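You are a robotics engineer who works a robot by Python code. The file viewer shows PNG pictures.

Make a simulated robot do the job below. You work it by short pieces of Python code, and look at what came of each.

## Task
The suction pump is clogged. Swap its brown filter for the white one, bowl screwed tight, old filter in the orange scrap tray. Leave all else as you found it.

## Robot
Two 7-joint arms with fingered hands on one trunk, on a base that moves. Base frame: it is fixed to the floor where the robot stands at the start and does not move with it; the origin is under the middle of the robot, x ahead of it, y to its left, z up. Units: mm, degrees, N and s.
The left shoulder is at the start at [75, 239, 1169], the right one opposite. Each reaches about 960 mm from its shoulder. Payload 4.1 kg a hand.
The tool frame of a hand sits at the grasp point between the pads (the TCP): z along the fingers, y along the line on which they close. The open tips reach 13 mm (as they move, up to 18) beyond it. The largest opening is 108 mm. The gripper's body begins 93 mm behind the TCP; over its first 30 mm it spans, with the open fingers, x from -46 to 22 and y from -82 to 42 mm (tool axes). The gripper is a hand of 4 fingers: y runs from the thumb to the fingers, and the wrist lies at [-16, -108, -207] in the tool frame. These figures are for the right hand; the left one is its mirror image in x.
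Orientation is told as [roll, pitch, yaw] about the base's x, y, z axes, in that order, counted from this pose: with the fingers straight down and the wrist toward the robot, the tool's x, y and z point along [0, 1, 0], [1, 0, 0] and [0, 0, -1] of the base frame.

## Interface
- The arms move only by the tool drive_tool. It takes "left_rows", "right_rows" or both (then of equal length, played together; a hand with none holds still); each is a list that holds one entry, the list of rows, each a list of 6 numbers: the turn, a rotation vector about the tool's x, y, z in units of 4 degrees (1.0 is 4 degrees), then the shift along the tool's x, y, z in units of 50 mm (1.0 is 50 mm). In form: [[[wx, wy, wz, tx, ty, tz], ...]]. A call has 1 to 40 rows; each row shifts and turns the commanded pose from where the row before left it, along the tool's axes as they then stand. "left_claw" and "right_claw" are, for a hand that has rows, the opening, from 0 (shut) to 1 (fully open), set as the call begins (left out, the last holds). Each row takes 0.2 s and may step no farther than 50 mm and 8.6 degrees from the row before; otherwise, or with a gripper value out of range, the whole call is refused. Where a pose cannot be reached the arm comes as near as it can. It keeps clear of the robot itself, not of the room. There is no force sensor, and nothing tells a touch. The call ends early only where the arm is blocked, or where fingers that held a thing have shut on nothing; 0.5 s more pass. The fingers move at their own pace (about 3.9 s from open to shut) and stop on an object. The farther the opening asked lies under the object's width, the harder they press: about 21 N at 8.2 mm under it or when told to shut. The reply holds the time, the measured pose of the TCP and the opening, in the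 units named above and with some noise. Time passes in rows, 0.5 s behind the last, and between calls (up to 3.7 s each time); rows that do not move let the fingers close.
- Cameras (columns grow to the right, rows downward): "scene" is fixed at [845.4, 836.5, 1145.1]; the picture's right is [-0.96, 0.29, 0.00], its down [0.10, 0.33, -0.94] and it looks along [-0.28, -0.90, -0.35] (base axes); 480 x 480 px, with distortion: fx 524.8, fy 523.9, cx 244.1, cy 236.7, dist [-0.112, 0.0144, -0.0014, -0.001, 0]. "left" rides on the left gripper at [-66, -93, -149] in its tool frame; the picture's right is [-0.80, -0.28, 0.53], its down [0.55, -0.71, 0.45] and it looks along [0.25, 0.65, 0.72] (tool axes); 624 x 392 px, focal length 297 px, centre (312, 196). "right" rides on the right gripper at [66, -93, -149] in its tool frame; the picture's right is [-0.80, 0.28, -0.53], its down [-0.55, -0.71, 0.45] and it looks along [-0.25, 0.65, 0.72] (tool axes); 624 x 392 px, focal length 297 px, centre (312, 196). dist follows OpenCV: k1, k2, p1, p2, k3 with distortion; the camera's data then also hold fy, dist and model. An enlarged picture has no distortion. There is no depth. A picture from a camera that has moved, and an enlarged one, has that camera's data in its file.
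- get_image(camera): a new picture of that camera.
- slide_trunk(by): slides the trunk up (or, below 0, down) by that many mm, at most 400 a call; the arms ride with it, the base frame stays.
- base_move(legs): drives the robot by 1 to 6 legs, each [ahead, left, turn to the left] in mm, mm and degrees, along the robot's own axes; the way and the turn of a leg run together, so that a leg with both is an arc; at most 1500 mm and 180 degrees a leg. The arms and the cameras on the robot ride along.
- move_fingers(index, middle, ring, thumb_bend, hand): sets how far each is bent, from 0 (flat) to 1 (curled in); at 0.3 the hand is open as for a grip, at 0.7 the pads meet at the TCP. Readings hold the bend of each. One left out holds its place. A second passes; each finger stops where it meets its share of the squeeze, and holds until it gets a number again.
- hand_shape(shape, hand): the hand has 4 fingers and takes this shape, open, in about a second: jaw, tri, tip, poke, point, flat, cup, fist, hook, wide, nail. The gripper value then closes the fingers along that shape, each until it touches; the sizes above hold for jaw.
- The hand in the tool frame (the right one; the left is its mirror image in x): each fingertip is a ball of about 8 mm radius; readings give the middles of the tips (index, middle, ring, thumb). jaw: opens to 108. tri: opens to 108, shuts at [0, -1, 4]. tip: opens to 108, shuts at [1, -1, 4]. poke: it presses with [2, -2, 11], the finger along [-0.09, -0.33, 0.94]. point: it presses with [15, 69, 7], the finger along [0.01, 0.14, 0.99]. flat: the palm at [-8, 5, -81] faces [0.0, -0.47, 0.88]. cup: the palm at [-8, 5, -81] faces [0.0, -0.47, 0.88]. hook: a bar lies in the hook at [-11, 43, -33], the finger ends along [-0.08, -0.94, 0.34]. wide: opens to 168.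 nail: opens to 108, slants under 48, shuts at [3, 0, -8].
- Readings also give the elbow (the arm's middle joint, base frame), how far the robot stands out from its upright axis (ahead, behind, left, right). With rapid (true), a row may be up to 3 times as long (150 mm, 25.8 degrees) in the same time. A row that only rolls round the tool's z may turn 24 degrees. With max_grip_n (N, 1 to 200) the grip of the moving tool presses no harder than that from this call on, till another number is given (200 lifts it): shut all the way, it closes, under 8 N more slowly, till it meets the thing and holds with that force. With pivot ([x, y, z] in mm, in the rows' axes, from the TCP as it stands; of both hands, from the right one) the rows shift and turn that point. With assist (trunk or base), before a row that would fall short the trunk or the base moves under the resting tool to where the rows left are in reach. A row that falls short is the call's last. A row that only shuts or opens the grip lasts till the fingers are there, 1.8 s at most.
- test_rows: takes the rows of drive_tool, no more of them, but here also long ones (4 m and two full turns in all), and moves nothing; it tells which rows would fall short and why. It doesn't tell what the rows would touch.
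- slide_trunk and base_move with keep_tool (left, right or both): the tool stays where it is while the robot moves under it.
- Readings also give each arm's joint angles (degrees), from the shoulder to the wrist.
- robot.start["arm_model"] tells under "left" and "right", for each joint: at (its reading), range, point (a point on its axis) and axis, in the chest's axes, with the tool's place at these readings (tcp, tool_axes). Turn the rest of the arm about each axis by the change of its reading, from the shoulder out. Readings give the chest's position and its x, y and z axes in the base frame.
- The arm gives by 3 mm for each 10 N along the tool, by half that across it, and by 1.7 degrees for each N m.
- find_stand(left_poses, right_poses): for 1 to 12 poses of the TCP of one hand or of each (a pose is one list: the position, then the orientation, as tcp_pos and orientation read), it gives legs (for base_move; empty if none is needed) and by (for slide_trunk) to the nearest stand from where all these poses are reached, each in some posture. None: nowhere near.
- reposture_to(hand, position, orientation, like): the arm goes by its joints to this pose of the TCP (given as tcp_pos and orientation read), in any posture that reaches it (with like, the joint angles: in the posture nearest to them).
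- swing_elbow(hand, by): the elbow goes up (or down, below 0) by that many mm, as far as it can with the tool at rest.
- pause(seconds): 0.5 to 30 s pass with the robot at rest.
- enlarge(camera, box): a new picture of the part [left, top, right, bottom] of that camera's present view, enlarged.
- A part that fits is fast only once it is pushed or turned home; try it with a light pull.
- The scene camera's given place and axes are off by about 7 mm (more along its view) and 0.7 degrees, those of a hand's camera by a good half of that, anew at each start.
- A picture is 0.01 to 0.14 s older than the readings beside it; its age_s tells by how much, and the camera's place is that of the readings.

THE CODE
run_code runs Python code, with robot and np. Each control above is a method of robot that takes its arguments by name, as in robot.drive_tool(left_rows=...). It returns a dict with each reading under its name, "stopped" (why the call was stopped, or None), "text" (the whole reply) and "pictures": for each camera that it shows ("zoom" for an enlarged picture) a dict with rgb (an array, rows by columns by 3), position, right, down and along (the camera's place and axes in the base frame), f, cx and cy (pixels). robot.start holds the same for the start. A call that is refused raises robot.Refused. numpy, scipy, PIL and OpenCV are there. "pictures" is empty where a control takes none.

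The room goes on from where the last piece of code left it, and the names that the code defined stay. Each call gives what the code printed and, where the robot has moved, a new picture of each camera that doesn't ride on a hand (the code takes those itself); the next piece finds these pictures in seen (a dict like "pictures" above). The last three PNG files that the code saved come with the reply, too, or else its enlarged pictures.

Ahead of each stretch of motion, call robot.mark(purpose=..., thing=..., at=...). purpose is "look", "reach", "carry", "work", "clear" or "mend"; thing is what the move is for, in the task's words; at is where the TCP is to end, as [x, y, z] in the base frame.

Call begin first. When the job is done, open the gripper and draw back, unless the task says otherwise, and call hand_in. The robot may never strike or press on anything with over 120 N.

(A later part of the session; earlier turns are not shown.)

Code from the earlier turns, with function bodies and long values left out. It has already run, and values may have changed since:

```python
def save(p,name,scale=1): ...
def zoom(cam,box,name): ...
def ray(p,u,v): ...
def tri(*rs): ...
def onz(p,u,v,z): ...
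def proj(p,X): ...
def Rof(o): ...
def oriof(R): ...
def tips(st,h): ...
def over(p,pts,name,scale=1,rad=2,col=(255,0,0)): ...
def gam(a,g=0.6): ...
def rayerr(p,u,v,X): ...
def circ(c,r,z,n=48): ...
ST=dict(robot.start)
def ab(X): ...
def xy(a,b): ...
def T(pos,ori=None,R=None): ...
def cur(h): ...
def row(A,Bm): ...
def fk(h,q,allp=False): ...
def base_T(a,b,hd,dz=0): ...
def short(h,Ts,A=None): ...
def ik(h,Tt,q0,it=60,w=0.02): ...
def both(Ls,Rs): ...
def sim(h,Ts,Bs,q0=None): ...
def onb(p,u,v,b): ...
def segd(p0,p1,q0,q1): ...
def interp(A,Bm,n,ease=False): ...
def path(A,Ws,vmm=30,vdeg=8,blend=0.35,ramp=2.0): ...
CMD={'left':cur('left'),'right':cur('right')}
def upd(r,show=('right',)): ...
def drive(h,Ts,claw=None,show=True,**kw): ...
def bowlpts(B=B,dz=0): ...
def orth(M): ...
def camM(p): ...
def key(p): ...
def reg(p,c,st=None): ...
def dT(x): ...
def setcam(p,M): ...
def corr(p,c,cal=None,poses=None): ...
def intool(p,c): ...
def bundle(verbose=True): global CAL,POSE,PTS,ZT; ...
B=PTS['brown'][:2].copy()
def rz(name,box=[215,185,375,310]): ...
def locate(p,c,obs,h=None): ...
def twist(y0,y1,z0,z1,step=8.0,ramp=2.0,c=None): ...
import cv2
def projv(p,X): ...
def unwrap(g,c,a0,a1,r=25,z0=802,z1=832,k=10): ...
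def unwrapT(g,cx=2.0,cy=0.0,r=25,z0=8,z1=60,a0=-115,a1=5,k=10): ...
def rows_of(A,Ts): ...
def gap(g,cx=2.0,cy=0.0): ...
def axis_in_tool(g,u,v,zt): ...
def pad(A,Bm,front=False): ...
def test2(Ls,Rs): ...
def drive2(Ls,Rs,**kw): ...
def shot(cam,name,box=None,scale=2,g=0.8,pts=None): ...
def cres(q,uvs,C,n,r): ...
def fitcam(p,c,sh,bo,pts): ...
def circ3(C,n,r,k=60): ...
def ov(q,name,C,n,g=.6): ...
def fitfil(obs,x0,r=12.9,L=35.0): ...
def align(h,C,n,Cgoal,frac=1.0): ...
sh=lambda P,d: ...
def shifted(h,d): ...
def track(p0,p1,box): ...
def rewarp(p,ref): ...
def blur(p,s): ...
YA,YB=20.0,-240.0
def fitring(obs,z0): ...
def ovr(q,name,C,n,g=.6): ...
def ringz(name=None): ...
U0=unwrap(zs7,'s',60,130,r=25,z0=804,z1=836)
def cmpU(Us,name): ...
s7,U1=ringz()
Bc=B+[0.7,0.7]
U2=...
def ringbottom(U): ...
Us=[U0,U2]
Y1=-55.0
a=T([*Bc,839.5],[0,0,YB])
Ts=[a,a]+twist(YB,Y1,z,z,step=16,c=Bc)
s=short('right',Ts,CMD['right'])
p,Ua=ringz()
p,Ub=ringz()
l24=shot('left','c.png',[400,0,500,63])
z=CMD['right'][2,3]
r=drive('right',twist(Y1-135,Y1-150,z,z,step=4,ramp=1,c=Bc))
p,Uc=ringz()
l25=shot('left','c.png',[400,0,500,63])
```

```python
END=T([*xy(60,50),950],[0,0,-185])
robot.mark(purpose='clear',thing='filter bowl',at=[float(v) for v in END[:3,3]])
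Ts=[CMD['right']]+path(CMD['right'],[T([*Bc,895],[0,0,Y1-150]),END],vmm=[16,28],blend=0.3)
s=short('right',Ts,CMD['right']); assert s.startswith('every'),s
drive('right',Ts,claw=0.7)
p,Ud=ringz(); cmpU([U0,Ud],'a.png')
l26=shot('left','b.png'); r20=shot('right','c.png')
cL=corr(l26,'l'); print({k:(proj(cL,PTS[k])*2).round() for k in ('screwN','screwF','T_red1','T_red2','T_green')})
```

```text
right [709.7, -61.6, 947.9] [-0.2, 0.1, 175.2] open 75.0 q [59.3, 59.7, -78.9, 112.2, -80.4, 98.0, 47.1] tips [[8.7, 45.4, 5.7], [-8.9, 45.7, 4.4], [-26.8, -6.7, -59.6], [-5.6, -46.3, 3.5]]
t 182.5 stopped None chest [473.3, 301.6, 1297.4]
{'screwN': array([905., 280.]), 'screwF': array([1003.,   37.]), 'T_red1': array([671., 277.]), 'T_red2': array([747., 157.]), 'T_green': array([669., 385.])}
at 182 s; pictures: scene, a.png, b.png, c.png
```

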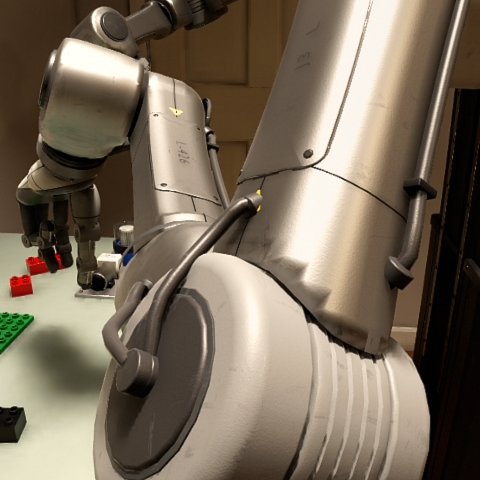

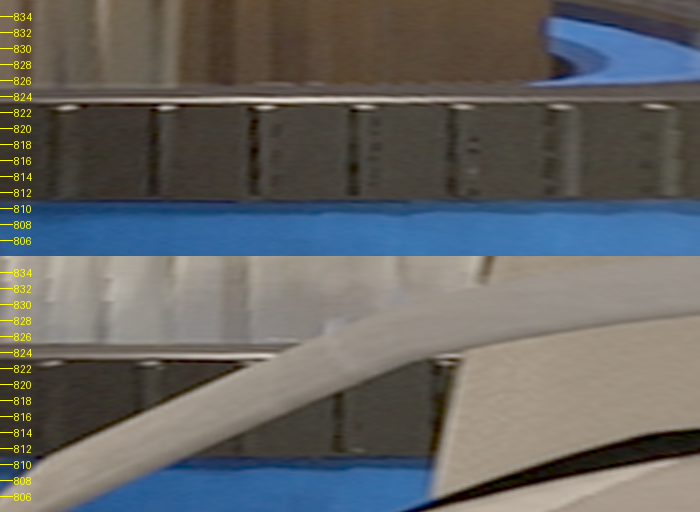

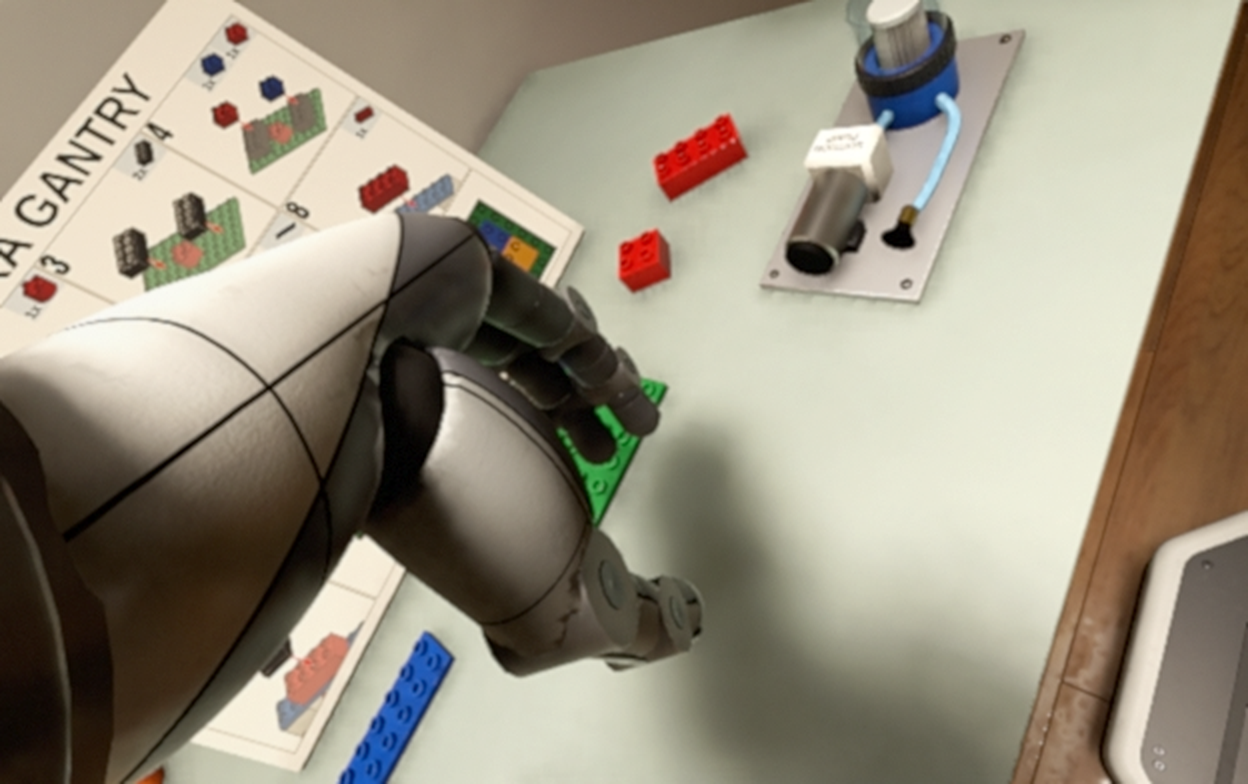

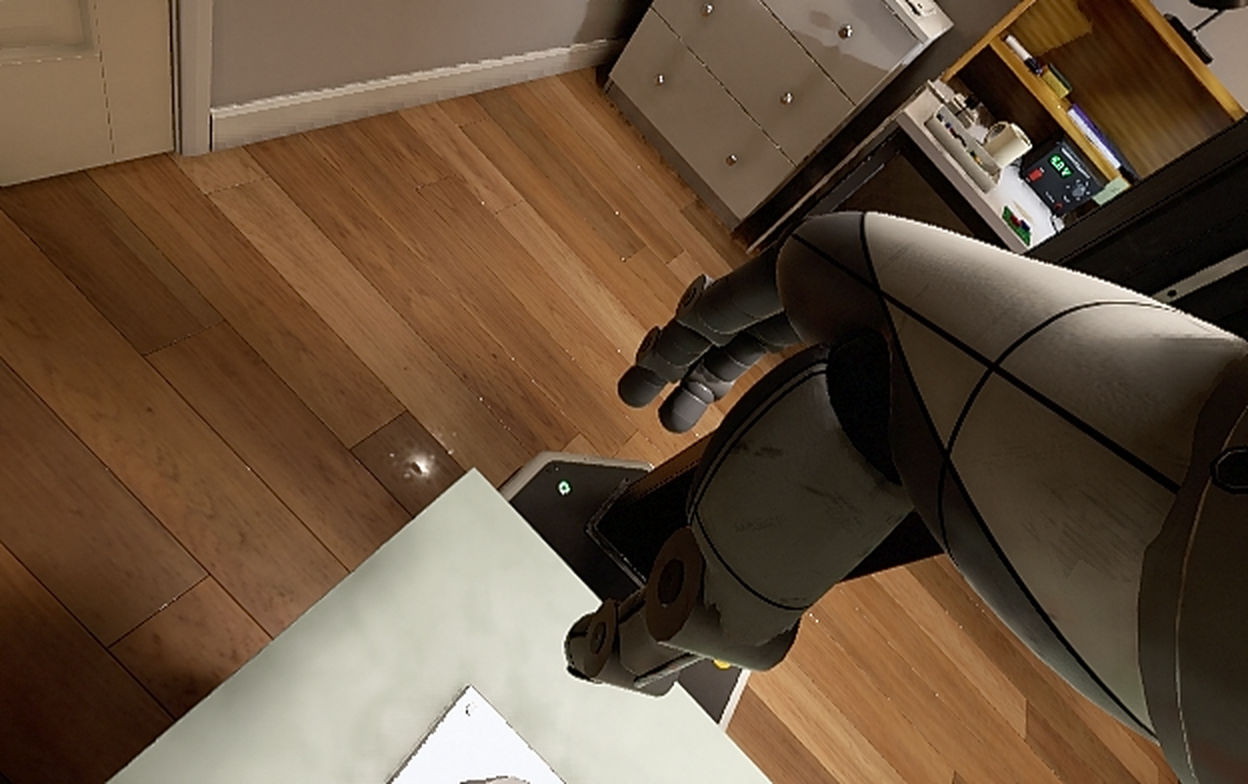

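```python
rim=[np.r_[xy(a,725),806] for a in np.linspace(489,576,15)]+[np.r_[xy(489,b),806] for b in np.linspace(725,831,15)]+[np.r_[xy(576,b),806] for b in np.linspace(725,831,15)]
l27=shot('left','a.png',[20,310,180,392],pts=rim+[PTS['T_board']])
```

```text
at 182 s; pictures: a.png
```

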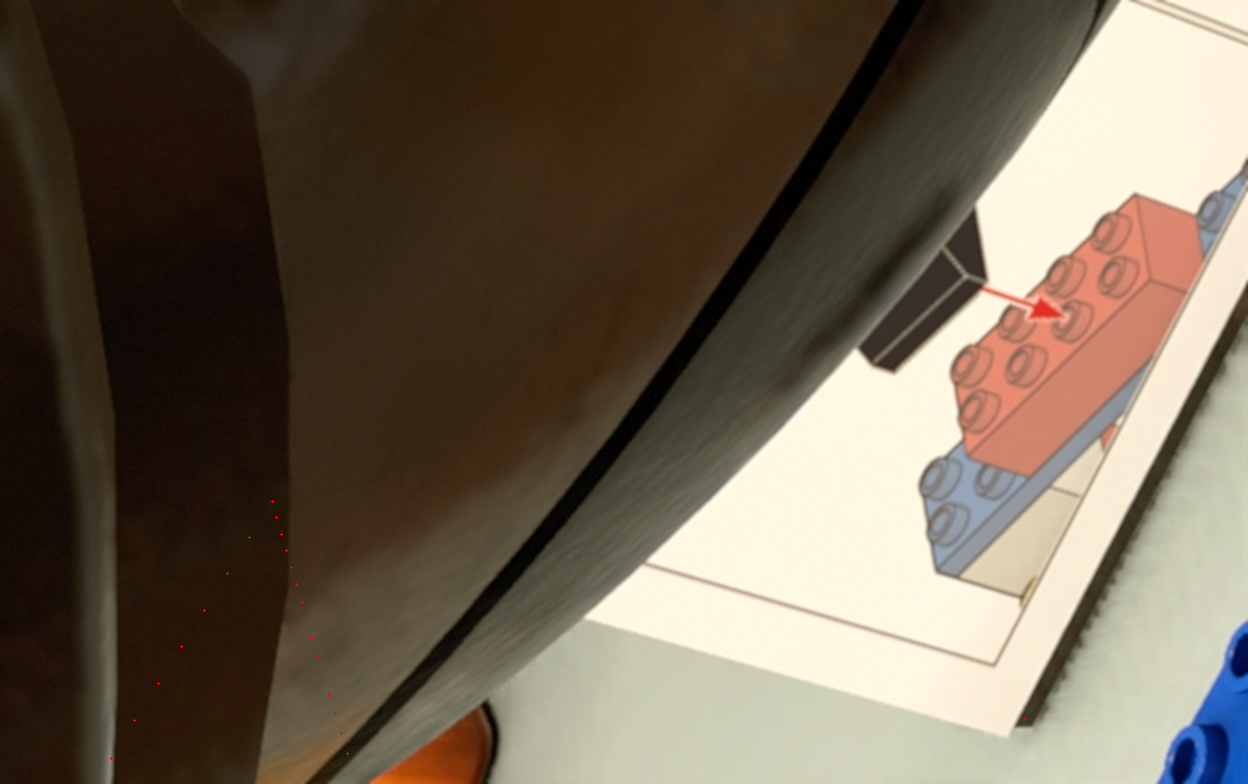

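Request:
hand_in()

```text
Handed in.
```

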